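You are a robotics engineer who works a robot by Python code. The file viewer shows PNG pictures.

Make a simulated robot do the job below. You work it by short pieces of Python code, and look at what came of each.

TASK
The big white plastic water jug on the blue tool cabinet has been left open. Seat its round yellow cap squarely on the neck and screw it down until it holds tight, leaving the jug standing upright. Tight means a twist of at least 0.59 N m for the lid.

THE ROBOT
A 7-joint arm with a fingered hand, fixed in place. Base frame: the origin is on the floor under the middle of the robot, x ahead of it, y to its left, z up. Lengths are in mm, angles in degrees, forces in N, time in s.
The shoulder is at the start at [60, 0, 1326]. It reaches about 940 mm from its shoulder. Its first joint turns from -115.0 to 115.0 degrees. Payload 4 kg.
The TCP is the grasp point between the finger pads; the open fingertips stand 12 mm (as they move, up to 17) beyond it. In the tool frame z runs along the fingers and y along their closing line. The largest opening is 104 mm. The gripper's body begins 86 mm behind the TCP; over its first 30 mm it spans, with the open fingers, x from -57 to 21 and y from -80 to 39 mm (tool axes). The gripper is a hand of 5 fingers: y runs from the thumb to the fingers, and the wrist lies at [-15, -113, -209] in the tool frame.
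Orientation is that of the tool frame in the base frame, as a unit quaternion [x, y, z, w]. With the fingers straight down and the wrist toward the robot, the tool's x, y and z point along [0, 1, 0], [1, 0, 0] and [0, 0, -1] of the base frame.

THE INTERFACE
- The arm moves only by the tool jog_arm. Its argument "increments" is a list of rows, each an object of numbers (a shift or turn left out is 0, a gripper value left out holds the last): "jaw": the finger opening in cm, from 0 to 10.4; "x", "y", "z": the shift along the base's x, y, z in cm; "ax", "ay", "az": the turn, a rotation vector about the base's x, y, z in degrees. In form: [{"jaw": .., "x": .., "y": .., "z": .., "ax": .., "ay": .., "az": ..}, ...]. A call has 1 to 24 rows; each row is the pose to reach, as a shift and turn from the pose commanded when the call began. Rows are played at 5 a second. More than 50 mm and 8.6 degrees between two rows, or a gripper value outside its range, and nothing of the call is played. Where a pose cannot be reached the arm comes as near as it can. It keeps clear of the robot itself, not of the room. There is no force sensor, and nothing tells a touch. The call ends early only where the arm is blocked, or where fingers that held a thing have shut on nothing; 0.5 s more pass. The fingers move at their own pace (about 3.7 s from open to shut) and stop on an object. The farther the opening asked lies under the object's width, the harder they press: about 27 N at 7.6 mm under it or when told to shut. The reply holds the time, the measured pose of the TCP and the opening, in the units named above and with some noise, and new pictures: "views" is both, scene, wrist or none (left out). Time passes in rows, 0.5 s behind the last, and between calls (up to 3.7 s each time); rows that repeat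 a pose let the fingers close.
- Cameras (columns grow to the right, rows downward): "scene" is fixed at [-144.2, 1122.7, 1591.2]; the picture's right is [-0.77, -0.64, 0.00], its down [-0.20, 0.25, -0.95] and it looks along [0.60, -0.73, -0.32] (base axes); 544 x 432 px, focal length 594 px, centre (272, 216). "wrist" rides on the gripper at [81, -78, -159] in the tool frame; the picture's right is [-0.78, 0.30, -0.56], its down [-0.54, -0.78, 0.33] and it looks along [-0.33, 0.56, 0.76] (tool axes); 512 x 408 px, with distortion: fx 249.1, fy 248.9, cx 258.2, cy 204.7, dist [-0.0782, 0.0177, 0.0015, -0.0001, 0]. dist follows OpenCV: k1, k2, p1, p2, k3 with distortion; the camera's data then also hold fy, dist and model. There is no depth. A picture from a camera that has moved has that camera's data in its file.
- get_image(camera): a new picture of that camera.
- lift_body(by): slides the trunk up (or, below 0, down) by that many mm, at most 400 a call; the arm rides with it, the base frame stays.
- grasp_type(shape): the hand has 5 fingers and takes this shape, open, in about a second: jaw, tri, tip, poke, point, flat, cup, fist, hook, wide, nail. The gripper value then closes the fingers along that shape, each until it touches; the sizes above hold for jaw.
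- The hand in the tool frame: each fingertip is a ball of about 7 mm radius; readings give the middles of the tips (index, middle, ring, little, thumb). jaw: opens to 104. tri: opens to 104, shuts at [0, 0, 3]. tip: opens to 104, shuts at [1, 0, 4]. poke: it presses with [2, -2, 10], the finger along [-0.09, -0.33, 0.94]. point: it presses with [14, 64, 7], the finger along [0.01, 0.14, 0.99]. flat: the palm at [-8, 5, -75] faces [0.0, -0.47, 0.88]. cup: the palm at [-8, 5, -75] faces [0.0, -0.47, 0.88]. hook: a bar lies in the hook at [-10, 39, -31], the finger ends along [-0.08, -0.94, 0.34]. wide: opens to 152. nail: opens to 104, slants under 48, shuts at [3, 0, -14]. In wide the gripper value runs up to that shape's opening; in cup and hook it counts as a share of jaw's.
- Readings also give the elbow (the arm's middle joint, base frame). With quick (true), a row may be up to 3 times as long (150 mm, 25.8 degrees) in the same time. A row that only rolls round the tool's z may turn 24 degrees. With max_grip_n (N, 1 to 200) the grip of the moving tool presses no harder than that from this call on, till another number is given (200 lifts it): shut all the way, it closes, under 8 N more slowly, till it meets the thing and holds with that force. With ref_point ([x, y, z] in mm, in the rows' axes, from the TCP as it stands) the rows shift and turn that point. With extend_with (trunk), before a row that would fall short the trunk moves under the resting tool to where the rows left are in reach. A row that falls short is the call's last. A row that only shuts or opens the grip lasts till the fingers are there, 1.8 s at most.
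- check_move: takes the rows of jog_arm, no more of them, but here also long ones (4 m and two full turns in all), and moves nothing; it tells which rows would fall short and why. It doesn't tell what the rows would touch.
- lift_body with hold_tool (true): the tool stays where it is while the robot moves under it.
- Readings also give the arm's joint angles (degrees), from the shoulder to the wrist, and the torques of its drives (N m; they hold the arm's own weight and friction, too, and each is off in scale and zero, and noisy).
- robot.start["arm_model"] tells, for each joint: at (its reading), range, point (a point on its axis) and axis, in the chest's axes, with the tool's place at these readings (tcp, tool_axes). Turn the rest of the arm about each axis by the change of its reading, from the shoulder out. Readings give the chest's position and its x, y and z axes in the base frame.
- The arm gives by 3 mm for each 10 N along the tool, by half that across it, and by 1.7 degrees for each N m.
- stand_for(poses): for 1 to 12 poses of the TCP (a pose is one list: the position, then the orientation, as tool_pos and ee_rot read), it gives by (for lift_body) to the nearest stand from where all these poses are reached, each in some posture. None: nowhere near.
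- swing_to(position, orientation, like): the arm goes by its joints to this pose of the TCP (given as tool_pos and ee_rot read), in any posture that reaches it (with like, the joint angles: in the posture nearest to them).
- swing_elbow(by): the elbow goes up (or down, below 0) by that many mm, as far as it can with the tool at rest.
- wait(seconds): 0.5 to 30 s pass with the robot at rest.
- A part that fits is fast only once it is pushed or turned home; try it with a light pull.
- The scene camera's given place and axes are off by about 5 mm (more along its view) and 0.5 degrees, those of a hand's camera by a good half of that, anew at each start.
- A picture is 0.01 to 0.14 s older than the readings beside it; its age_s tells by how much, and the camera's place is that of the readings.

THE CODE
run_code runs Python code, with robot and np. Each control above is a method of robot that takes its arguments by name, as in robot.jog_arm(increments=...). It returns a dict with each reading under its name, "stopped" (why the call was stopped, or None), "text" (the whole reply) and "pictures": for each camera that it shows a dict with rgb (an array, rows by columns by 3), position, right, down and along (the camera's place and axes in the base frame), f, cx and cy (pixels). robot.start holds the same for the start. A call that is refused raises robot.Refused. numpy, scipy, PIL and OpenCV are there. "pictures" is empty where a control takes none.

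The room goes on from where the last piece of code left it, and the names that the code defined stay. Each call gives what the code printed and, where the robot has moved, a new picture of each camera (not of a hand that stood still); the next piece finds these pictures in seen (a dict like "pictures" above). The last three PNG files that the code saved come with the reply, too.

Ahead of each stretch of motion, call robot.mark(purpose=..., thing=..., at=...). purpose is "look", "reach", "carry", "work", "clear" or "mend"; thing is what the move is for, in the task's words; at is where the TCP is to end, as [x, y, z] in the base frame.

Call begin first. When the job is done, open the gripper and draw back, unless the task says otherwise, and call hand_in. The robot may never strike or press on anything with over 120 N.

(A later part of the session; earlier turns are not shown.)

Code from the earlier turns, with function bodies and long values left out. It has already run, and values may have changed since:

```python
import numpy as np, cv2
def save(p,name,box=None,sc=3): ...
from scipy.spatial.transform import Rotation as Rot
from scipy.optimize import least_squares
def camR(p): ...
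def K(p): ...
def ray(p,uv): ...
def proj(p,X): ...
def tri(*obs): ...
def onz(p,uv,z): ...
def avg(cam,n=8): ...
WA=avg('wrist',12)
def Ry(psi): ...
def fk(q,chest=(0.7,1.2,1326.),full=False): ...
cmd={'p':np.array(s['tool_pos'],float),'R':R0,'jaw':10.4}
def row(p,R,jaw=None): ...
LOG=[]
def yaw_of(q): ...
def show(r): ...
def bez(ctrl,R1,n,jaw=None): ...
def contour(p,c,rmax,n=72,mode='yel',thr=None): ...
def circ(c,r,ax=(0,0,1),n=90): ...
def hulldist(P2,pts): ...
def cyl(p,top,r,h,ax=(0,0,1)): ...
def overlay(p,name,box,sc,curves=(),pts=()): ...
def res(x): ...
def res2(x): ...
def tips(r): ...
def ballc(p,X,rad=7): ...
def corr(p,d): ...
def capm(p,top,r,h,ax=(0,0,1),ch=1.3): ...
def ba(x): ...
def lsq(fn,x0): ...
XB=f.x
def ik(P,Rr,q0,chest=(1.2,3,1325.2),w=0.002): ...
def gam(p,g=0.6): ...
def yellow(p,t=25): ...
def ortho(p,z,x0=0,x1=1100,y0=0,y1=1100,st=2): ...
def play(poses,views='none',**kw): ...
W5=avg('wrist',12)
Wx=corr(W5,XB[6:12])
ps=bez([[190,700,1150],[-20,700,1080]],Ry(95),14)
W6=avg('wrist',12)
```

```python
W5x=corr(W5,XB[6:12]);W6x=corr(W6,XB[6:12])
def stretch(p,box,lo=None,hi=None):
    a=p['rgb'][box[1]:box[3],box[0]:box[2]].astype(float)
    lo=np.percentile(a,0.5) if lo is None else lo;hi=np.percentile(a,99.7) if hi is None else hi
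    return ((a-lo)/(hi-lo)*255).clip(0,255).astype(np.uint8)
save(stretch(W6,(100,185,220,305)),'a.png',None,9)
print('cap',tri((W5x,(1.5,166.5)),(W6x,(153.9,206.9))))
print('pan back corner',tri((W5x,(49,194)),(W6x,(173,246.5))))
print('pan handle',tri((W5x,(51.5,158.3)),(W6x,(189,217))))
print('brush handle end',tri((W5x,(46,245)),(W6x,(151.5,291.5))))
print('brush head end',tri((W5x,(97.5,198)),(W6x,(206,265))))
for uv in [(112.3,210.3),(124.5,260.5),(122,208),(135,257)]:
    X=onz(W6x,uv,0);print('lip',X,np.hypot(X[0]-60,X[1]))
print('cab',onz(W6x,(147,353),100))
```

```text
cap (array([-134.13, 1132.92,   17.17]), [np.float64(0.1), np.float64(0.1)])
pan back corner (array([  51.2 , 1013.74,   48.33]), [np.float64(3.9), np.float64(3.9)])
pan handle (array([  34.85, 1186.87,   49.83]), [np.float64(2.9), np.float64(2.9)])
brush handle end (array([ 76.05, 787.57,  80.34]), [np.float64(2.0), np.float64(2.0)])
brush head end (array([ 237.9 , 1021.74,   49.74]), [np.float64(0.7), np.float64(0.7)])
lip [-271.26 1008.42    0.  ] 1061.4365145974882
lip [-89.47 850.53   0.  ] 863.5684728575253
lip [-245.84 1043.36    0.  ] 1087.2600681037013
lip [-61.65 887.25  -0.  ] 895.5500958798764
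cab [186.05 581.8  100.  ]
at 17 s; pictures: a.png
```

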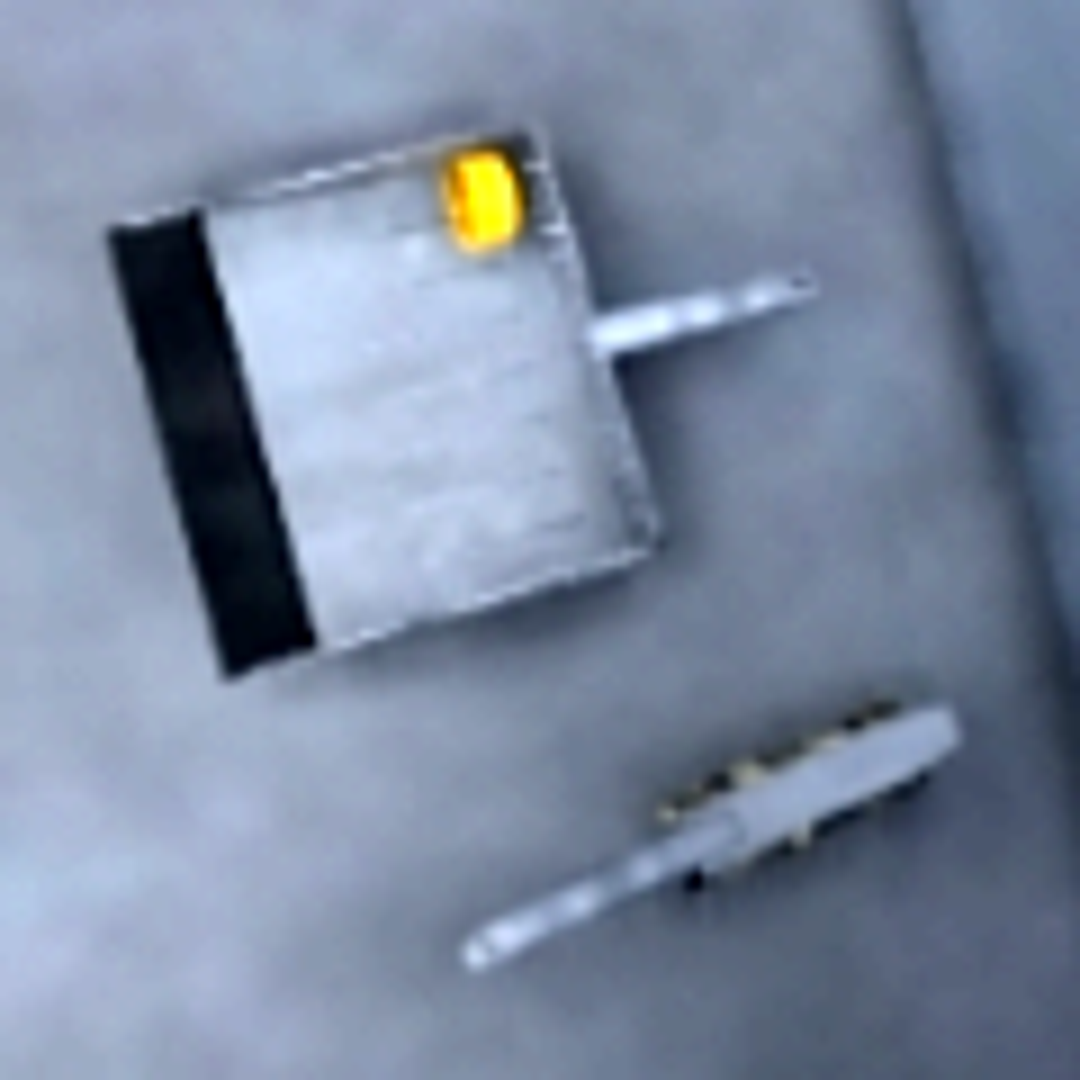

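```python
WAx=corr(WA,XB[6:12])
for z in [150,250]: print('base',[onz(WAx,uv,z) for uv in [(83,355),(130,372),(22,380)]])
print('drawer handle',onz(W5x,(33,326),930))
robot.mark(purpose='mend',thing='yellow cap',at=[-20,700,280])
def lift(by,**kw):
    r=robot.lift_body(by=by,**kw)
    if not kw.get('hold_tool'): cmd['p']=cmd['p']+[0,0,by]
    show(r);return r
r=lift(-400);W7a=avg('wrist',8)
r7=lift(-400);W7=avg('wrist',12)
save(gam(W7),'a.png',None,2.2)
```

```text
base [array([257.76, 107.02, 150.  ]), array([ 256.18, -107.13,  150.  ]), array([121.8 , 253.11, 150.  ])]
base [array([269.2 , 113.76, 250.  ]), array([267.73, -84.9 , 250.  ]), array([143.06, 249.29, 250.  ])]
drawer handle [185.14 524.66 930.  ]
time_s: 22.6
tool_pos: [-20.1, 700.3, 681.8]
ee_rot: [-0.042, 0.999, -0.001, -0.001]
grip_width: 79.0
shape: tri
fingertips: [[9.3, 47.0, 3.9], [-8.9, 47.0, 4.0], [-25.1, -6.2, -56.4], [-36.0, -8.2, -62.6], [-0.3, -48.4, 3.3]]
joint angles: [-76.7, 66.3, 36.5, 65.1, -65.9, 27.3, 40.9]
joint torques: [-0.04, -20.8, 4.14, -6.54, -0.38, -0.79, 0.09]
elbow: [135.2, 311.8, 1065.9]
trunk travel left (down, up): [-506.0, 484.0]
chest position: [0.6, 3.1, 926.2]
chest axes: [[1.0, 0.0, -0.0001], [0.0, 1.0, -0.0029], [0.0001, 0.0029, 1.0]]
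STOP None dpos [-0.1  0.3  1.8] drot [-0.12  0.11 -0.19]
time_s: 27.9
tool_pos: [-21.1, 700.8, 282.5]
ee_rot: [-0.042, 0.999, 0.0, -0.001]
grip_width: 79.0
shape: tri
fingertips: [[9.3, 47.0, 3.9], [-8.9, 47.0, 4.0], [-25.1, -6.2, -56.4], [-36.0, -8.2, -62.6], [-0.3, -48.4, 3.3]]
joint angles: [-76.8, 66.3, 36.6, 64.9, -65.7, 27.5, 40.7]
joint torques: [-0.44, -21.16, 3.96, -6.08, -0.43, -0.8, 0.13]
elbow: [131.6, 310.6, 665.7]
trunk travel left (down, up): [-106.0, 884.0]
chest position: [0.7, 0.8, 526.2]
chest axes: [[1.0, 0.0, -0.0001], [0.0, 1.0, -0.0029], [0.0001, 0.0029, 1.0]]
STOP None dpos [-1.1  0.8  2.5] drot [-0.    0.11 -0.19]
at 28 s; pictures: scene, wrist, a.png
```

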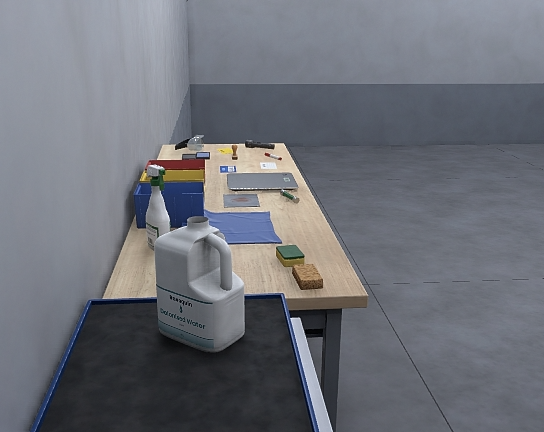

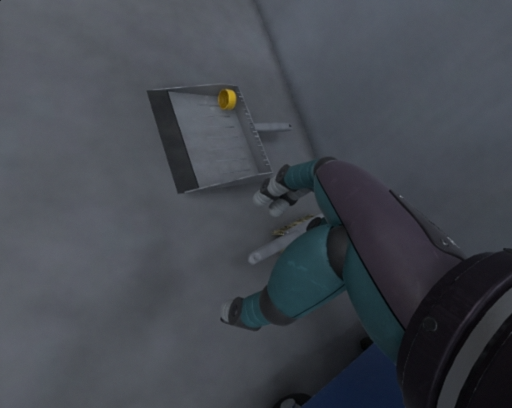

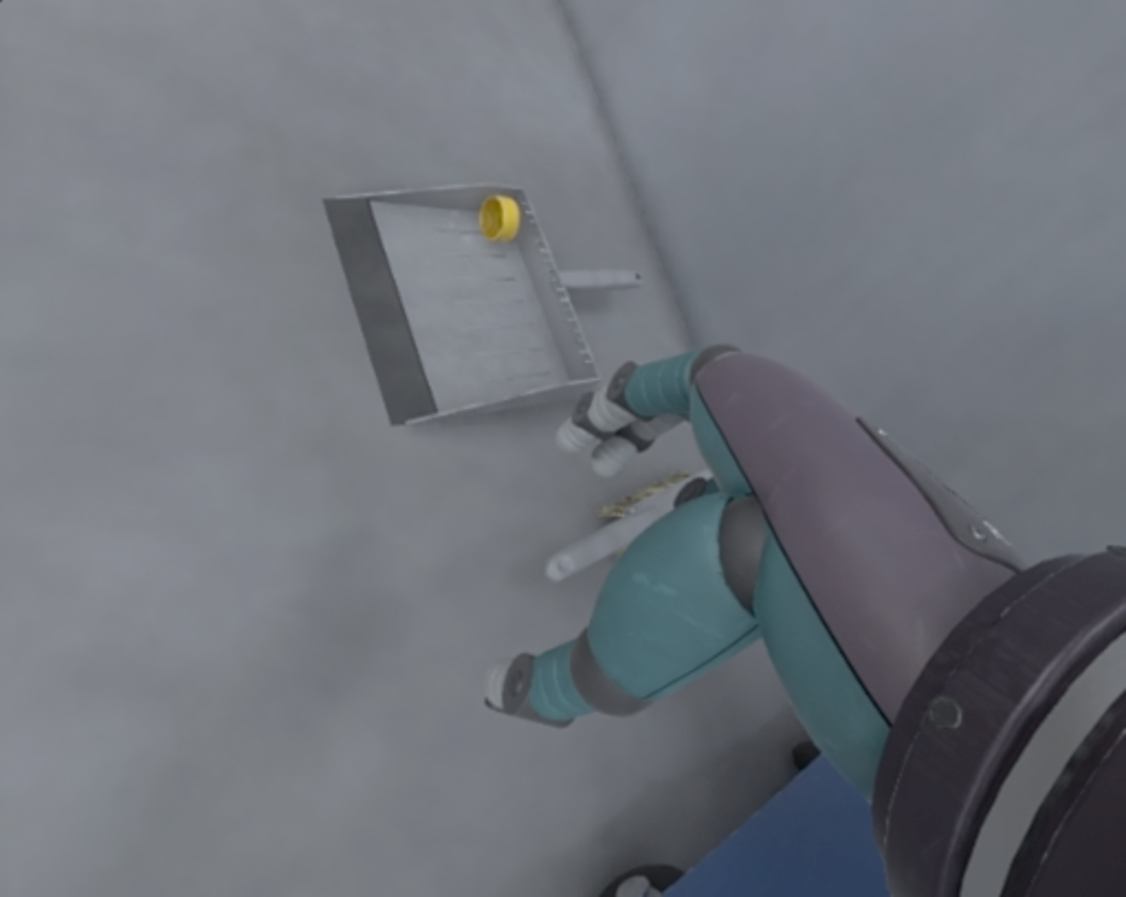

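```python
robot.mark(purpose='mend',thing='yellow cap',at=[-20,700,175])
r=lift(-106)
W8a=avg('wrist',12)
r8=robot.grasp_type(shape='flat');show(r8)
W8=avg('wrist',12)
save(stretch(W7,(140,70,300,210)),'a.png',None,7)
save(stretch(W8a,(140,25,340,195)),'b.png',None,6)
WR=np.array([-15,-113.4,-209.1])
print(np.linalg.norm(np.array(r8['fingertips'])-WR,axis=1))
```

```text
time_s: 29.8
tool_pos: [-20.5, 700.8, 176.6]
ee_rot: [-0.042, 0.999, -0.001, -0.001]
grip_width: 79.0
shape: tri
fingertips: [[9.3, 47.0, 3.9], [-8.9, 47.0, 4.0], [-25.1, -6.2, -56.4], [-36.0, -8.2, -62.6], [-0.3, -48.4, 3.3]]
joint angles: [-76.8, 66.5, 36.7, 64.7, -65.9, 27.6, 40.7]
joint torques: [-0.5, -20.9, 4.19, -6.29, -0.38, -0.77, 0.09]
elbow: [136.0, 311.6, 558.5]
trunk travel left (down, up): [0.0, 990.0]
chest position: [-0.5, 0.3, 420.3]
chest axes: [[1.0, 0.0, -0.0001], [0.0, 1.0, -0.0029], [0.0001, 0.0029, 1.0]]
STOP None dpos [-0.5  0.8  2.6] drot [-0.12  0.11 -0.19]
time_s: 30.7
tool_pos: [-20.9, 700.5, 176.3]
ee_rot: [-0.042, 0.999, -0.001, -0.001]
grip_width: 96.1
shape: flat
fingertips: [[12.1, 95.4, -23.5], [-10.4, 102.3, -15.1], [-31.4, 92.7, -19.1], [-57.4, 69.7, -30.2], [48.0, 51.9, -45.1]]
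joint angles: [-76.8, 66.6, 36.7, 64.7, -65.9, 27.5, 40.7]
joint torques: [-0.47, -21.78, 4.24, -5.85, -0.43, -0.86, 0.09]
elbow: [130.6, 313.2, 555.9]
trunk travel left (down, up): [0.0, 990.0]
chest position: [-0.5, 0.3, 420.4]
chest axes: [[1.0, 0.0, -0.0001], [0.0, 1.0, -0.0029], [0.0001, 0.0029, 1.0]]
STOP None dpos [-0.9  0.5  2.3] drot [-0.12  0.11 -0.19]
[280.68 290.14 280.8  259.48 241.22]
at 31 s; pictures: scene, wrist, a.png, b.png
```

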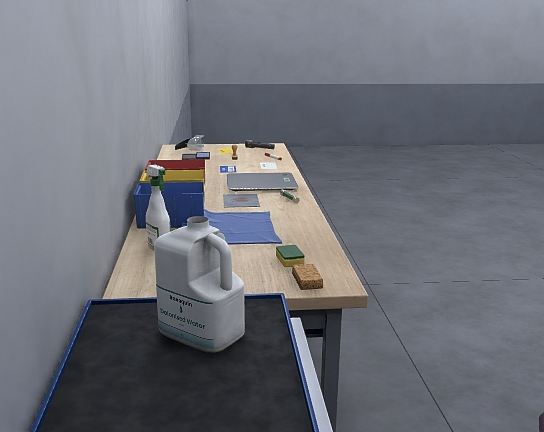

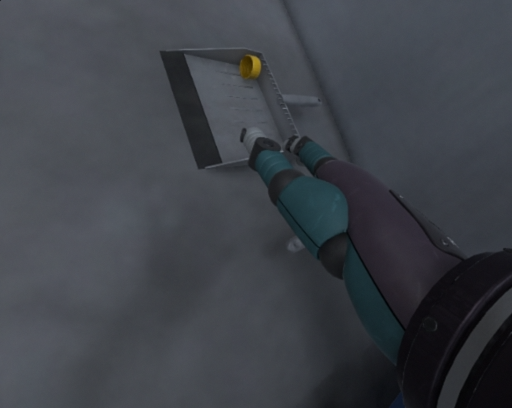

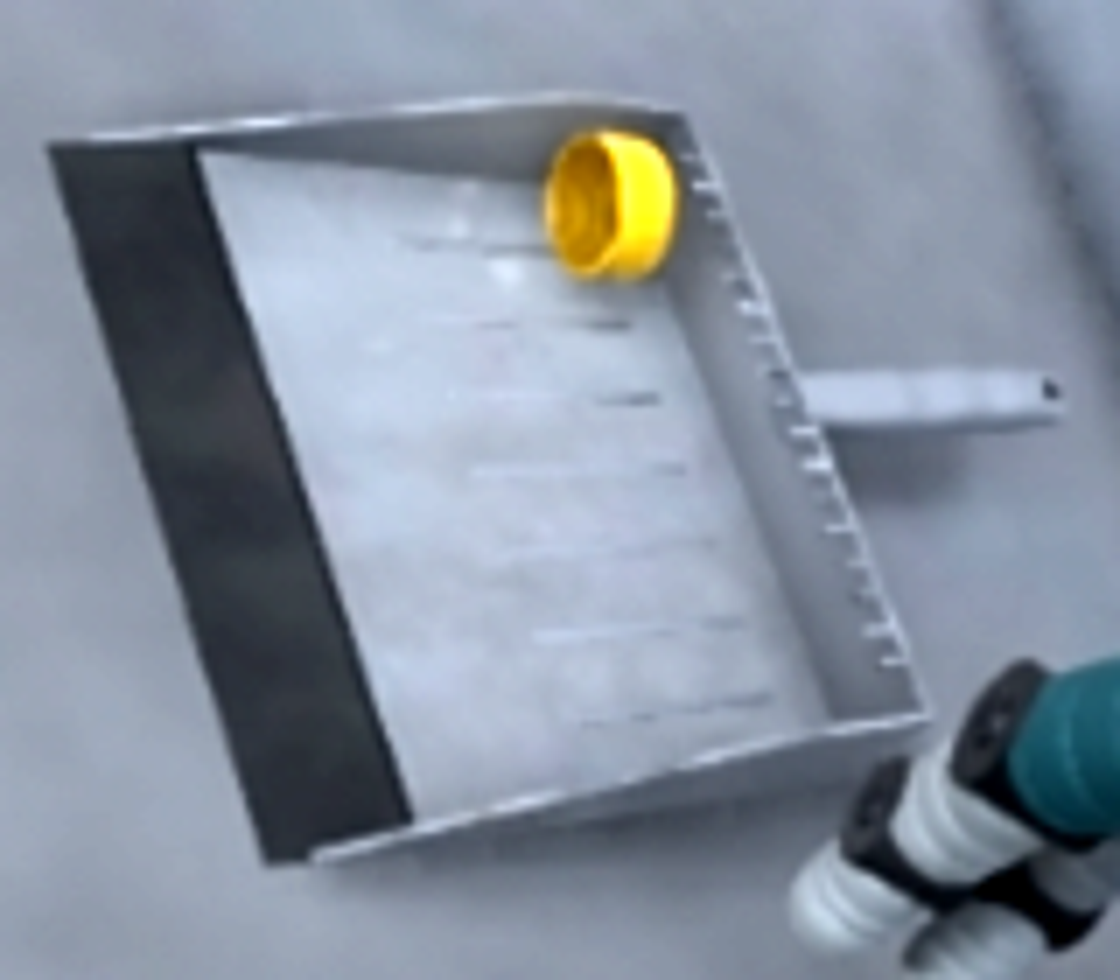

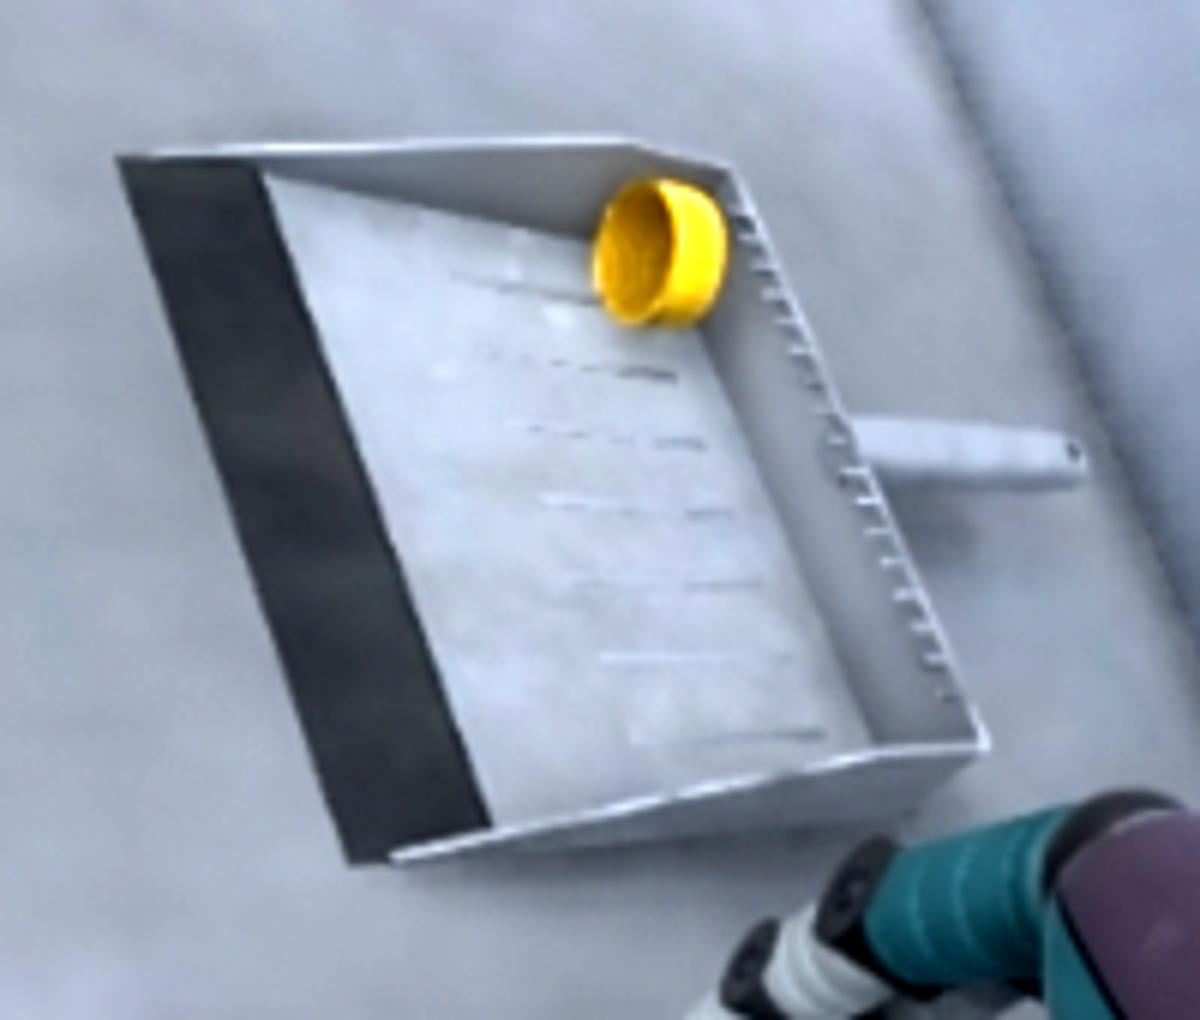

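```python
W7x=corr(W7,XB[6:12]);W8x=corr(W8a,XB[6:12])
a7=lambda x,y:(140+x/7,70+y/7);a8=lambda x,y:(140+x/6,25+y/6);a6=lambda x,y:(100+x/9,185+y/9)
PAN={}
for nm,u6,u7,u8 in [('near',(222,683),(262,868),(347,866)),('far',(108,228),(47,143),(114,155)),('nearlip2',(317,648),(413,822),(493,827)),('farlip2',(203,207),(197,150),(262,172)),('nearback',(658,548),(927,717),(986,747)),('farback',(538,125),(686,112),(731,165)),('hole',(803,283),(1051,388),(1075,452)),('wallstart',None,(312,858),(392,856)),('walltop',None,(810,733),(872,753))]:
    obs=[(W7x,a7(*u7)),(W8x,a8(*u8))]+([(W6x,a6(*u6))] if u6 else [])
    PAN[nm]=tri(*obs)[0];print(nm,tri(*obs),[onz(p,u,2)[:2] for p,u in obs])
MID=np.array(r8['fingertips'][1]);FT=np.array(r8['fingertips'])
SH=np.array([58.5,-0.9,420.5])
def pose_tip(X,pitch,tip=MID,az=None,roll=0):
    # wrist->tip line at 'pitch' below level, pointing along az
    X=np.array(X,float)
    az=np.arctan2(X[1]-SH[1],X[0]-SH[0]) if az is None else np.radians(az)
    d=tip-WR;d=d/np.linalg.norm(d);xl=np.array([1.,0,0]);xl-=d*(xl@d);xl/=np.linalg.norm(xl)
    pr=np.radians(pitch);D=np.array([np.cos(az)*np.cos(pr),np.sin(az)*np.cos(pr),-np.sin(pr)]);L=np.array([-np.sin(az),np.cos(az),0])
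    Rr=Rot.from_rotvec(D*np.radians(roll))*Rot.from_matrix(np.array([D,L,np.cross(D,L)]).T@np.array([d,xl,np.cross(d,xl)]))
    return X-Rr.apply(tip),Rr
u=np.array([np.cos(np.radians(99.7)),np.sin(np.radians(99.7)),0])
def at(rad,z): return np.array([SH[0],SH[1],z])+rad*u
for rad in [880,885,890,895,900]:
    P,Rr=pose_tip(at(rad,6),25)
    print(rad,np.linalg.norm(P+Rr.apply(WR)-SH).round(1),robot.check_move(increments=[row(*pose_tip(at(rad-10,60),25)),row(P,Rr)])['text'])
```

```text
near (array([-88.97, 849.57,  -0.22]), [np.float64(1.6), np.float64(0.5), np.float64(1.1)]) [array([-90.59, 848.45]), array([-88.53, 847.96]), array([-87.88, 849.13])]
far (array([-274.58, 1007.4 ,   -1.99]), [np.float64(1.8), np.float64(1.0), np.float64(2.3)]) [array([-274.95, 1004.31]), array([-272.56, 1001.44]), array([-271.85, 1006.88])]
nearlip2 (array([-63.18, 886.7 ,   6.21]), [np.float64(1.9), np.float64(0.4), np.float64(2.2)]) [array([-64.68, 889.84]), array([-63.17, 889.98]), array([-60.9 , 887.33])]
farlip2 (array([-245.34, 1044.22,    0.55]), [np.float64(1.3), np.float64(0.3), np.float64(1.5)]) [array([-246.17, 1042.63]), array([-244.79, 1042.05]), array([-243.72, 1044.18])]
nearback (array([  48.13, 1012.96,   48.18]), [np.float64(1.6), np.float64(0.5), np.float64(1.2)]) [array([  63.32, 1060.68]), array([  71.33, 1076.71]), array([  54.79, 1027.93])]
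farback (array([-137.64, 1173.56,   45.17]), [np.float64(1.6), np.float64(0.6), np.float64(2.2)]) [array([-143.94, 1233.8 ]), array([-144.82, 1257.22]), array([-136.95, 1193.98])]
hole (array([  30.67, 1184.09,   56.96]), [np.float64(2.4), np.float64(0.3), np.float64(2.3)]) [array([  46.16, 1266.78]), array([  55.09, 1295.72]), array([  38.82, 1209.92])]
wallstart (array([-81.02, 861.89,  -0.92]), [np.float64(0.4), np.float64(0.4)]) [array([-81.47, 860.27]), array([-80.77, 859.72])]
walltop (array([ 18.24, 987.23,  34.54]), [np.float64(0.0), np.float64(0.0)]) [array([  27.25, 1017.07]), array([  30.4 , 1027.65])]
880 682.6 every row is in reach
fingertips at the last pose, as now bent (base frame): [[-111.0, 855.0, 12.0], [-91.0, 867.0, 7.0], [-68.0, 861.0, 8.0], [-39.0, 840.0, 12.0], [-140.0, 802.0, 20.0]]
885 687.1 every row is in reach
fingertips at the last pose, as now bent (base frame): [[-112.0, 860.0, 12.0], [-92.0, 872.0, 7.0], [-69.0, 866.0, 8.0], [-40.0, 845.0, 12.0], [-141.0, 807.0, 20.0]]
890 691.6 every row is in reach
fingertips at the last pose, as now bent (base frame): [[-113.0, 865.0, 12.0], [-93.0, 877.0, 7.0], [-70.0, 871.0, 8.0], [-41.0, 850.0, 12.0], [-141.0, 812.0, 20.0]]
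895 696.2 would fall short: row 2 (row 2: the arm would meet the robot's body; short by 3.0 mm and 0.0 degrees; no clear posture reaches the last pose from here; with extend_with the robot looks for a place from which the rows are in reach)
fingertips at the last pose, as now bent (base frame): [[-114.0, 870.0, 12.0], [-94.0, 882.0, 7.0], [-70.0, 876.0, 8.0], [-42.0, 855.0, 12.0], [-142.0, 817.0, 20.0]]
900 700.7 would fall short: row 2 (row 2: the arm would meet the robot's body; short by 10.0 mm and 0.0 degrees; no clear posture reaches the last pose from here; with extend_with the robot looks for a place from which the rows are in reach)
fingertips at the last pose, as now bent (base frame): [[-115.0, 875.0, 12.0], [-94.0, 887.0, 7.0], [-71.0, 881.0, 8.0], [-43.0, 860.0, 12.0], [-143.0, 822.0, 20.0]]
at 31 s; pictures: scene, wrist
```

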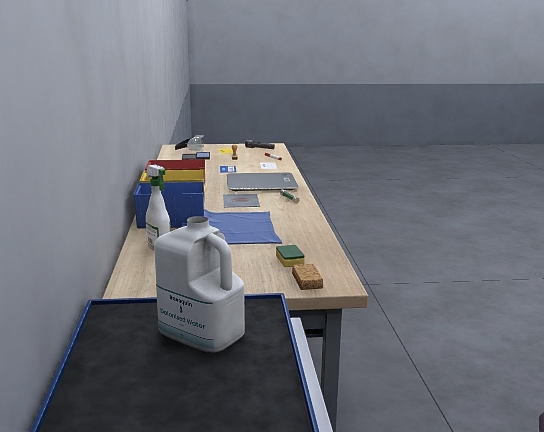

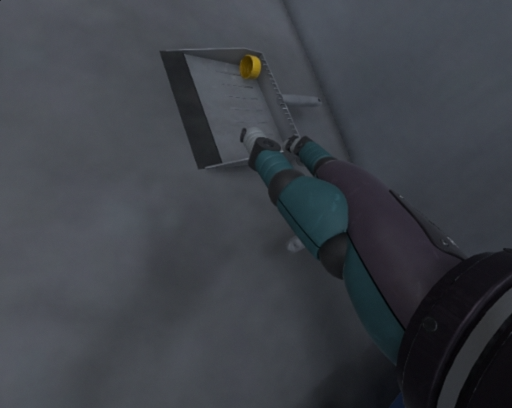

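```python
for ro in [-5,0,5]:
    P,Rr=pose_tip(at(889,8),27,roll=ro);print(ro,(P+Rr.apply(FT))[:,2])
ROLL=-5 if (lambda PR:(PR[0]+PR[1].apply(FT))[2,2])(pose_tip(at(889,8),27,roll=-5))>(lambda PR:(PR[0]+PR[1].apply(FT))[2,2])(pose_tip(at(889,8),27,roll=5)) else 5
P,Rr=pose_tip(at(888,20),27,roll=ROLL)
robot.mark(purpose='mend',thing='dustpan with the yellow cap',at=[float(v) for v in P])
r9=play(bez([(cmd['p']+P)/2+[0,10,20],P],Rr,10))
print(tips(r9))
W9=avg('wrist',12);W9x=corr(W9,XB[6:12]);W9x['rgb']=gam(W9)
overlay(W9x,'a.png',(150,20,400,230),4.5,ballc(W9x,tips(r9)),proj(W9x,list(PAN.values())))
```

```text
-5 [12.4   8.   11.17 18.15 18.97]
0 [14.17  8.    9.54 14.5  23.54]
5 [15.93  8.    7.93 10.93 28.19]
time_s: 33.9
tool_pos: [-80.8, 780.9, -21.6]
ee_rot: [-0.101, 0.986, 0.133, 0.026]
grip_width: 0.1
shape: flat
fingertips: [[11.9, 93.0, -20.8], [-10.6, 106.9, -18.6], [-32.4, 98.1, -23.9], [-55.5, 76.8, -36.5], [40.9, 57.4, -46.7]]
joint angles: [-95.5, 101.1, 18.5, 25.0, -81.8, 6.6, 58.1]
joint torques: [-0.31, -23.05, 1.58, -7.77, -0.05, -0.46, 0.08]
elbow: [26.1, 340.1, 353.9]
joints allow a turn about the tool's z of: [0.0, 0.0]
trunk travel left (down, up): [0.0, 990.0]
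chest position: [-0.7, 0.4, 419.8]
chest axes: [[1.0, 0.0, 0.0004], [0.0, 1.0, -0.0031], [-0.0004, 0.0031, 1.0]]
STOP None dpos [-1.31  0.98  0.11] drot [-0.09  0.38 -0.05]
[[-112.1   860.87   21.39]
 [ -92.9   878.91   24.6 ]
 [ -69.89  873.37   29.15]
 [ -43.21  854.32   37.62]
 [-133.77  814.76   34.93]]
at 34 s; pictures: scene, wrist, a.png
```

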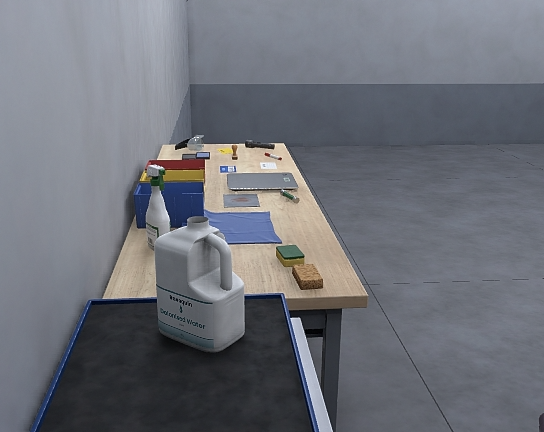

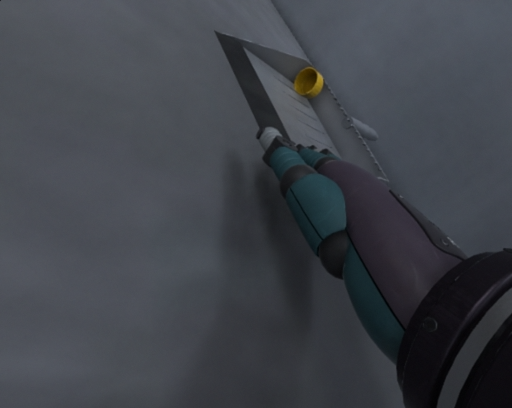

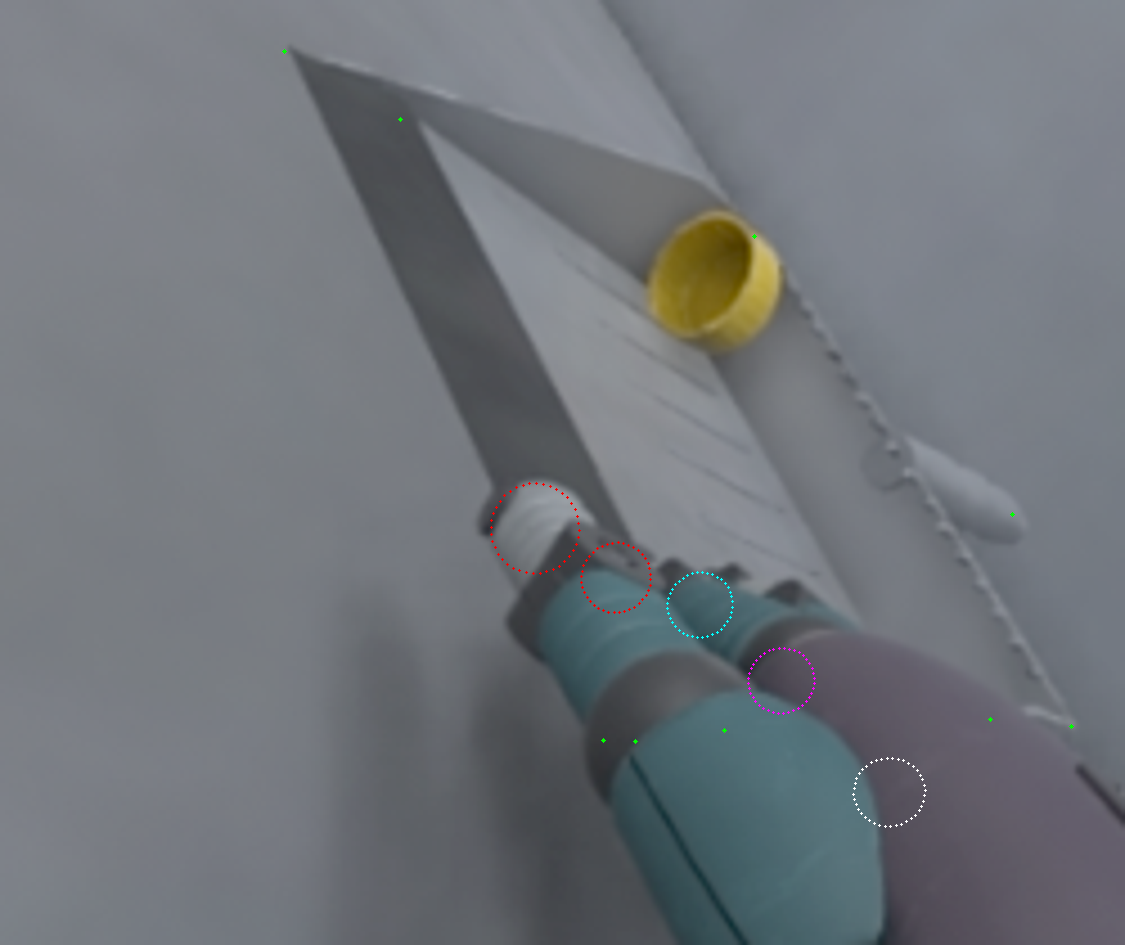

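```python
FT=np.array(r9['fingertips']);MID=FT[1]
for ro in [0,5,8,11]:
    P,Rr=pose_tip(at(889,8),31,tip=MID,roll=ro);print(ro,(P+Rr.apply(FT))[:,2],np.linalg.norm(P+Rr.apply(WR)-SH))
ps=[pose_tip(at(889,z),pt,tip=MID,roll=ro) for z,pt,ro in [(19,28,0),(13,30,4),(9,31,6),(6,31,6)]]
print(robot.check_move(increments=[row(*p) for p in ps])['text'])
robot.mark(purpose='mend',thing='dustpan with the yellow cap',at=[float(v) for v in ps[-1][0]])
r10=play(ps);print(tips(r10))
W10=avg('wrist',8)
```

```text
0 [ 7.61  8.   11.89 20.83 26.81] 691.1126205660123
5 [ 9.33  8.   10.27 17.54 30.76] 691.1126205660123
8 [10.38  8.    9.32 15.59 33.15] 691.1126205660123
11 [11.44  8.    8.37 13.67 35.55] 691.1126205660123
every row is in reach
fingertips at the last pose, as now bent (base frame): [[-113.0, 860.0, 9.0], [-92.0, 875.0, 7.0], [-70.0, 869.0, 9.0], [-44.0, 848.0, 15.0], [-136.0, 817.0, 31.0]]
time_s: 35.3
tool_pos: [-94.7, 774.6, -28.2]
ee_rot: [-0.047, 0.994, 0.087, -0.044]
grip_width: 0.1
shape: flat
fingertips: [[11.9, 93.0, -20.8], [-9.7, 105.8, -20.3], [-32.0, 99.8, -26.0], [-55.5, 76.8, -36.5], [40.9, 57.4, -46.7]]
joint angles: [-93.4, 105.5, 41.6, 18.4, -67.9, 14.9, 31.4]
joint torques: [0.02, -20.71, 1.35, -5.27, -0.2, -0.55, 0.17]
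elbow: [40.2, 336.1, 328.1]
joints allow a turn about the tool's z of: [0.0, 0.0]
trunk travel left (down, up): [0.0, 990.0]
chest position: [-0.6, 0.2, 419.9]
chest axes: [[1.0, 0.0001, 0.0003], [-0.0001, 1.0, -0.0027], [-0.0003, 0.0027, 1.0]]
STOP None dpos [-0.39  2.33  1.06] drot [ 0.6  -0.08 -0.08]
[[-112.49  861.07    9.62]
 [ -92.22  875.88    9.69]
 [ -69.04  871.29   12.45]
 [ -42.76  849.35   16.81]
 [-135.72  818.86   31.02]]
at 35 s; pictures: scene, wrist
```

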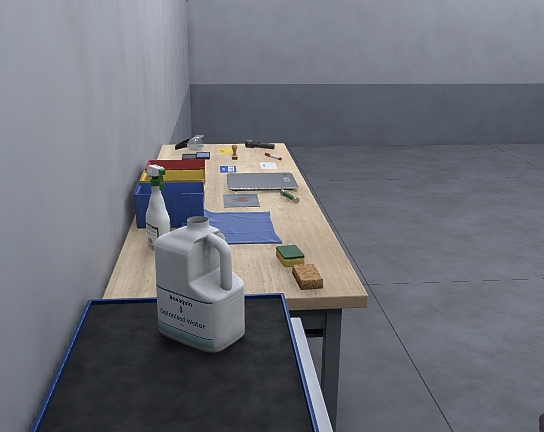

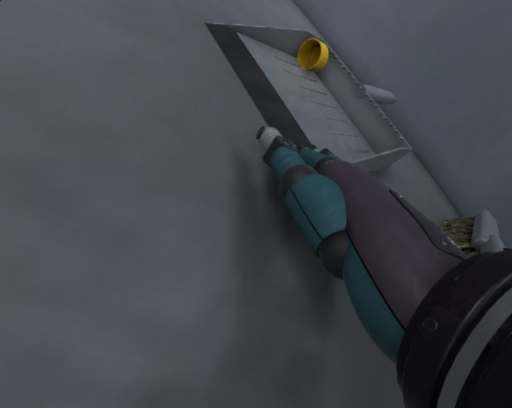

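```python
ps=[pose_tip(at(rad,5.5),31,tip=MID,roll=6) for rad in [887,883,877,870,863,856,851,849]]
robot.mark(purpose='mend',thing='dustpan with the yellow cap',at=[float(v) for v in ps[-1][0]])
r11=play(ps);print(tips(r11))
W11=avg('wrist',8);Wx=corr(W11,XB[6:12]);Wx['rgb']=gam(W11)
overlay(Wx,'a.png',(150,0,512,280),3,ballc(Wx,tips(r11)),proj(Wx,list(PAN.values())))
```

```text
time_s: 38.0
tool_pos: [-88.4, 732.7, -28.4]
ee_rot: [-0.047, 0.995, 0.081, -0.045]
grip_width: 0.1
shape: flat
fingertips: [[11.5, 93.1, -21.0], [-9.7, 105.8, -20.3], [-33.2, 96.8, -23.9], [-55.5, 76.8, -36.5], [40.9, 57.4, -46.7]]
joint angles: [-100.8, 92.3, -1.9, 42.3, -28.6, -1.8, 37.0]
joint torques: [-0.37, -23.66, -0.17, -6.88, -0.03, -0.95, 0.09]
elbow: [-5.3, 343.9, 405.9]
joints allow a turn about the tool's z of: [0.0, 0.0]
trunk travel left (down, up): [0.0, 990.0]
chest position: [0.5, 1.8, 418.9]
chest axes: [[1.0, 0.0, 0.0005], [0.0, 1.0, -0.003], [-0.0005, 0.003, 1.0]]
STOP None dpos [-0.83 -0.14  1.36] drot [-0.1  -0.01 -0.05]
[[-105.79  819.72    8.57]
 [ -85.93  834.44    8.24]
 [ -61.5   827.4     8.37]
 [ -36.44  808.02   15.62]
 [-129.37  777.65   30.33]]
at 38 s; pictures: scene, wrist, a.png
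```

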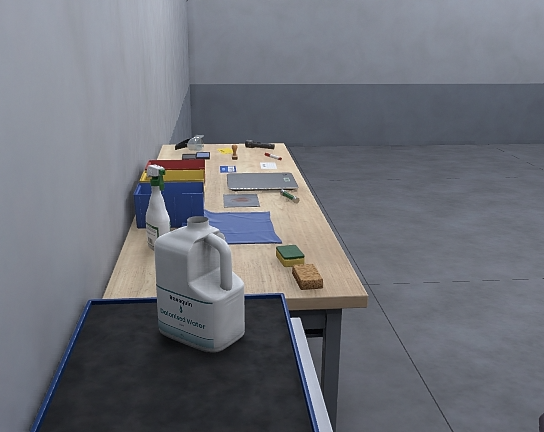

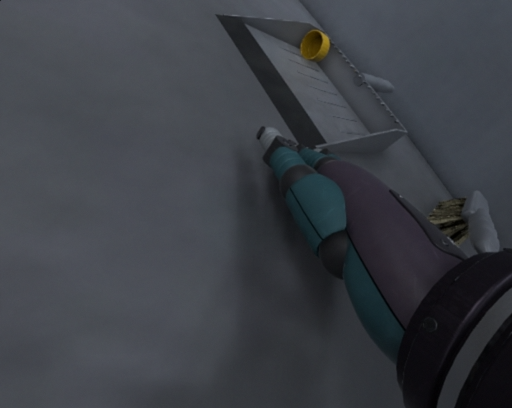

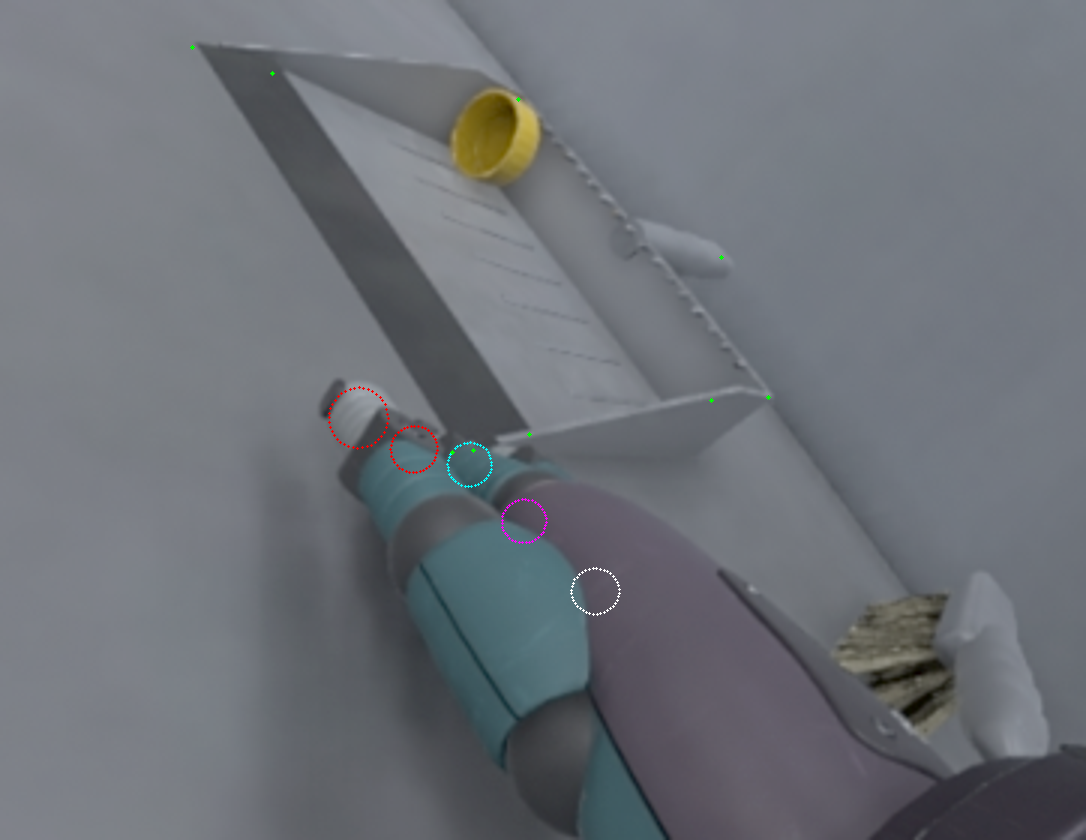

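```python
H=np.array([-78.5,880.5,0])
ps=[pose_tip(X,pt,tip=MID,roll=6) for X,pt in [(at(852,16),31),(at(865,26),30),(H+[0,-9,27],28),(H+[0,-1,21],27),(H+[0,0,13],27),(H+[0,0,7],27),(H+[0,-1,1],27)]]
print([np.linalg.norm(P+Rr.apply(WR)-SH).round(1) for P,Rr in ps])
t=robot.check_move(increments=[row(*p) for p in ps])['text'];print(t)
if t.startswith('every'):
    robot.mark(purpose='mend',thing='dustpan with the yellow cap',at=[float(v) for v in ps[-1][0]])
    r12=play(ps);print(tips(r12))
    W12=avg('wrist',8);Wx=corr(W12,XB[6:12]);Wx['rgb']=gam(W12)
    overlay(Wx,'a.png',(150,0,512,280),3,ballc(Wx,tips(r12)),proj(Wx,list(PAN.values())))
```

```text
[np.float64(653.9), np.float64(661.4), np.float64(676.5), np.float64(685.7), np.float64(689.8), np.float64(692.2), np.float64(693.7)]
every row is in reach
fingertips at the last pose, as now bent (base frame): [[-100.0, 865.0, 3.0], [-80.0, 879.0, 3.0], [-56.0, 872.0, 3.0], [-31.0, 851.0, 8.0], [-124.0, 821.0, 22.0]]
time_s: 39.9
tool_pos: [-83.7, 783.4, -37.1]
ee_rot: [-0.043, 0.99, 0.127, -0.048]
grip_width: 0.1
shape: flat
fingertips: [[11.5, 93.1, -21.0], [-10.1, 108.5, -22.3], [-32.6, 100.0, -26.4], [-55.5, 76.8, -36.5], [40.9, 57.4, -46.7]]
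joint angles: [-96.8, 105.9, 13.8, 17.1, -34.0, 5.6, 25.6]
joint torques: [0.04, -19.94, 0.27, -5.94, -0.09, -0.17, 0.15]
elbow: [22.0, 333.9, 323.1]
joints allow a turn about the tool's z of: [0.0, 0.0]
trunk travel left (down, up): [0.0, 990.0]
chest position: [0.6, 1.6, 419.0]
chest axes: [[1.0, 0.0001, 0.0003], [-0.0001, 1.0, -0.0024], [-0.0003, 0.0024, 1.0]]
STOP None dpos [-0.22  4.29  4.13] drot [ 1.2  -0.01  0.16]
[[ -99.67  866.84    7.88]
 [ -79.23  883.47   11.25]
 [ -55.87  876.45   11.13]
 [ -30.39  853.82   13.01]
 [-123.5   823.21   25.98]]
at 40 s; pictures: scene, wrist, a.png
```

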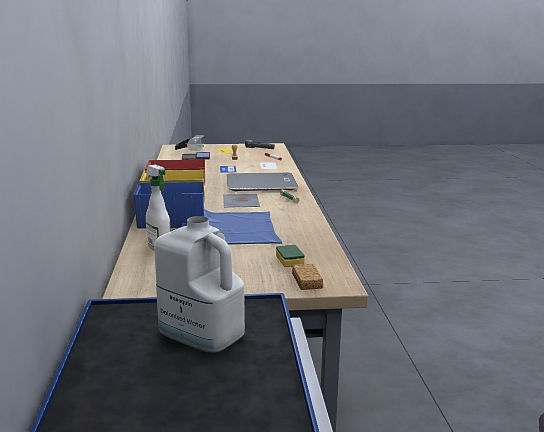

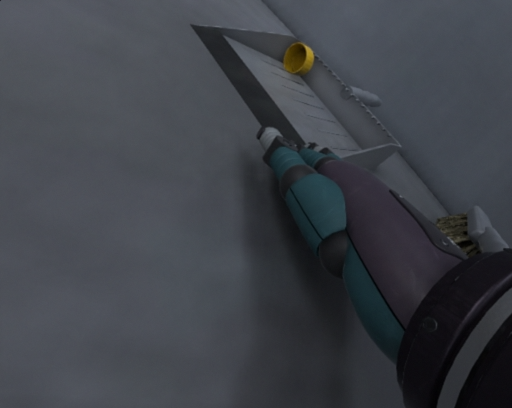

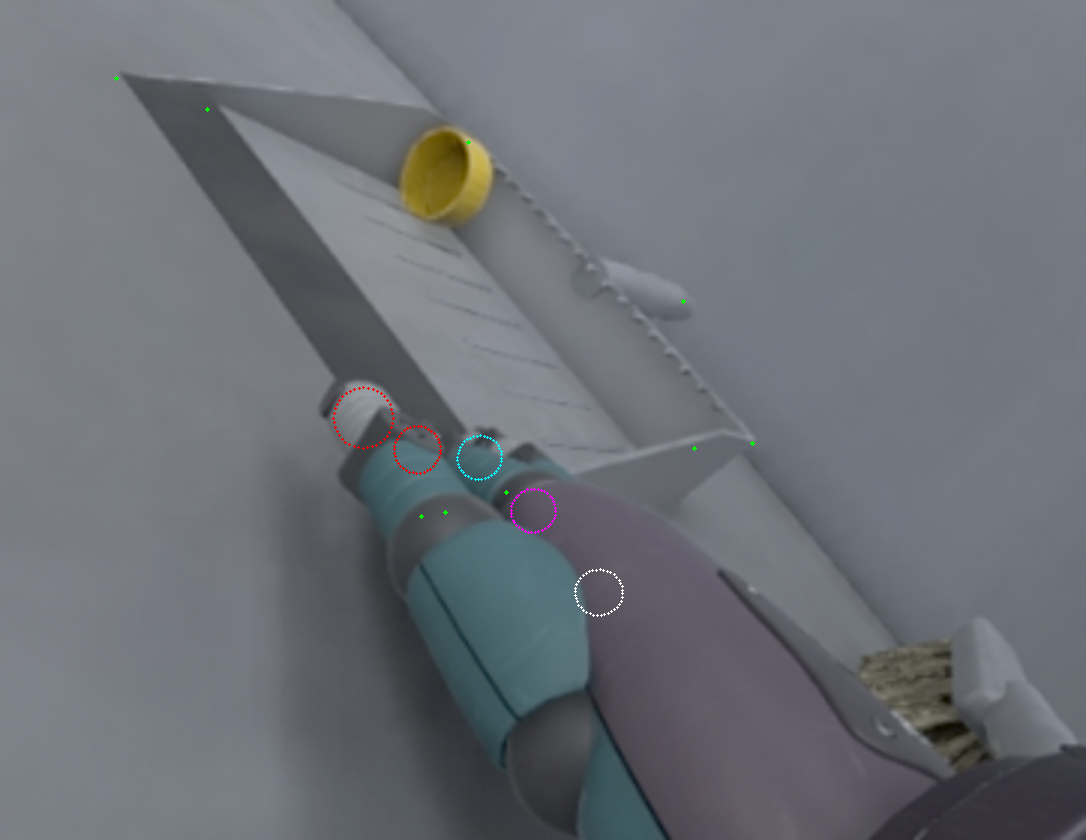

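```python
dv=np.array([np.cos(np.radians(-48)),np.sin(np.radians(-48)),0])
ps=[pose_tip(H+[0,-1,1.5]+dv*k,27,tip=MID,roll=6) for k in [2,6,11,17,23,28,30]]
robot.mark(purpose='mend',thing='dustpan with the yellow cap',at=[float(v) for v in ps[-1][0]])
r13=play(ps);print(tips(r13))
W13=avg('wrist',8);Wx=corr(W13,XB[6:12]);Wx['rgb']=gam(W13)
overlay(Wx,'a.png',(150,0,512,280),3,ballc(Wx,tips(r13)),proj(Wx,list(PAN.values())))
```

```text
time_s: 41.9
tool_pos: [-68.2, 759.2, -36.6]
ee_rot: [-0.038, 0.99, 0.127, -0.046]
grip_width: 0.1
shape: flat
fingertips: [[10.8, 96.0, -23.6], [-11.1, 106.2, -19.9], [-34.0, 98.9, -24.2], [-55.5, 76.8, -36.5], [40.9, 57.4, -46.7]]
joint angles: [-100.3, 97.5, -7.0, 35.4, -25.0, -5.6, 38.0]
joint torques: [0.6, -18.82, -1.21, -3.78, 0.11, 0.28, 0.19]
elbow: [-0.0, 342.2, 373.0]
joints allow a turn about the tool's z of: [0.0, 0.0]
trunk travel left (down, up): [0.0, 990.0]
chest position: [0.5, 1.7, 418.9]
chest axes: [[1.0, 0.0001, 0.0004], [-0.0001, 1.0, -0.0025], [-0.0004, 0.0025, 1.0]]
STOP None dpos [-2.9   2.27  4.13] drot [ 1.18 -0.18  0.65]
[[ -82.65  845.03   11.5 ]
 [ -61.93  857.7     8.75]
 [ -38.29  851.58    9.17]
 [ -14.3   829.07   13.63]
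 [-107.75  799.44   26.36]]
at 42 s; pictures: scene, wrist, a.png
```

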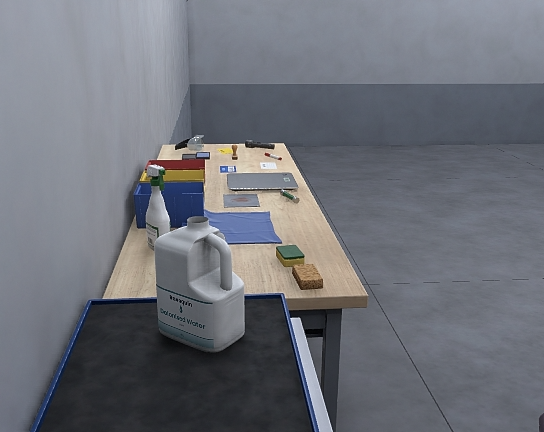

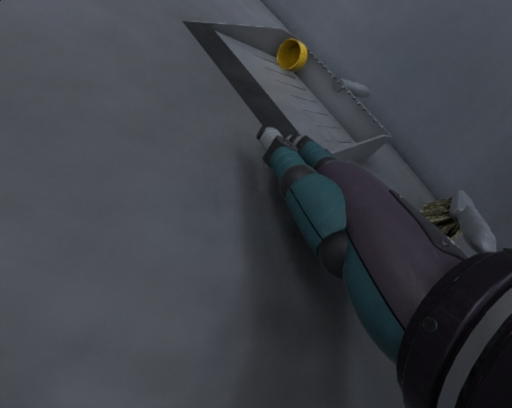

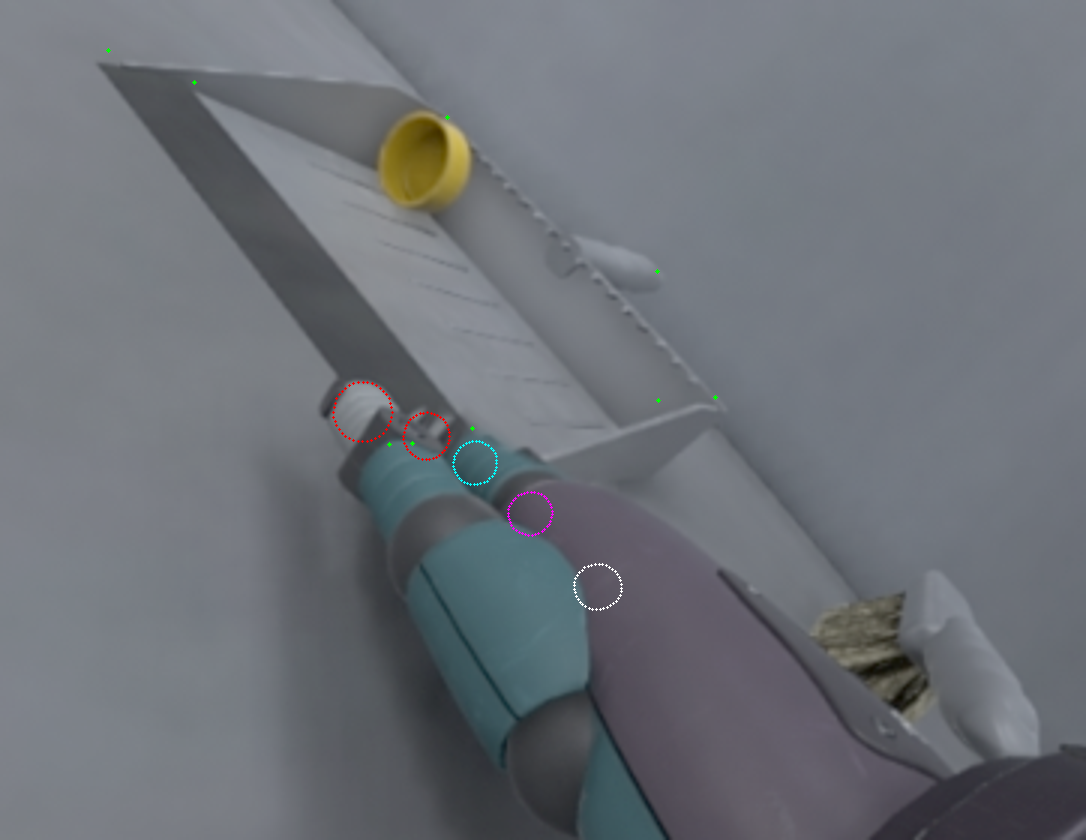

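```python
cW=lambda p:corr(p,XB[6:12])
b3=lambda x,y:(150+x/3,y/3)
PAN['far']=tri((W7x,a7(47,143)),(W8x,a8(114,155)),(cW(W11),b3(196,42)),(cW(W12),b3(120,73)),(cW(W9),(150+288/4.5,20+47/4.5)))[0]
PAN['farlip2']=tri((W7x,a7(197,150)),(W8x,a8(262,172)),(cW(W11),b3(285,72)),(cW(W12),b3(218,106)),(cW(W9),(150+418/4.5,20+118/4.5)))[0]
PAN['nearback']=tri((W7x,a7(927,717)),(W8x,a8(986,747)),(cW(W11),b3(773,397)),(cW(W12),b3(755,440)))[0]
print(PAN)
print('nearback bottom',onz(cW(W11),b3(700,455),0),'wall apex',tri((W7x,a7(810,733)),(W8x,a8(872,753)),(cW(W11),b3(742,387)),(cW(W12),b3(728,431))))
def panpt(X,x):
    return PAN['near']+[x[0],x[1],0]+Rot.from_euler('z',x[2],degrees=True).apply(np.array(X)-PAN['near'])
def panfit(p,obs,x0=(0,0,0)):
    f=least_squares(lambda x:np.concatenate([proj(p,panpt(PAN[k],x))[0]-uv for k,uv in obs.items()]),np.array(x0,float)+.1,diff_step=1e-3);print('pan',f.x,f.fun);return f.x
px=panfit(cW(W13),{'far':b3(97,62),'farlip2':b3(194,92),'nearback':b3(725,409)})
for k in ['near','wallstart','nearlip2']:print(k,panpt(PAN[k],px))
print(panfit(cW(W12),{'far':b3(120,73),'farlip2':b3(218,106),'nearback':b3(755,440)}))
```

```text
{'near': array([-88.97, 849.57,  -0.22]), 'far': array([-273.51, 1003.96,    1.37]), 'nearlip2': array([-63.18, 886.7 ,   6.21]), 'farlip2': array([-241.04, 1036.92,    7.02]), 'nearback': array([  47.03, 1010.63,   50.23]), 'farback': array([-137.64, 1173.56,   45.17]), 'hole': array([  30.67, 1184.09,   56.96]), 'wallstart': array([-81.02, 861.89,  -0.92]), 'walltop': array([ 18.24, 987.23,  34.54])}
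nearback bottom [  57.65 1026.6     0.  ] wall apex (array([ 13.05, 968.69,  52.01]), [np.float64(1.9), np.float64(2.1), np.float64(0.9), np.float64(0.3)])
pan [ 23.76 -13.48   5.33] [-0.    0.19 -0.11 -0.99  1.75 -0.87]
near [-65.22 836.09  -0.22]
wallstart [-58.44 849.1   -0.92]
nearlip2 [-42.98 875.46   6.21]
pan [1.23 1.35 0.22] [ 0.19  0.3  -0.2  -0.51  0.13  0.04]
[1.23 1.35 0.22]
at 42 s; pictures: none, as the robot has not moved
```

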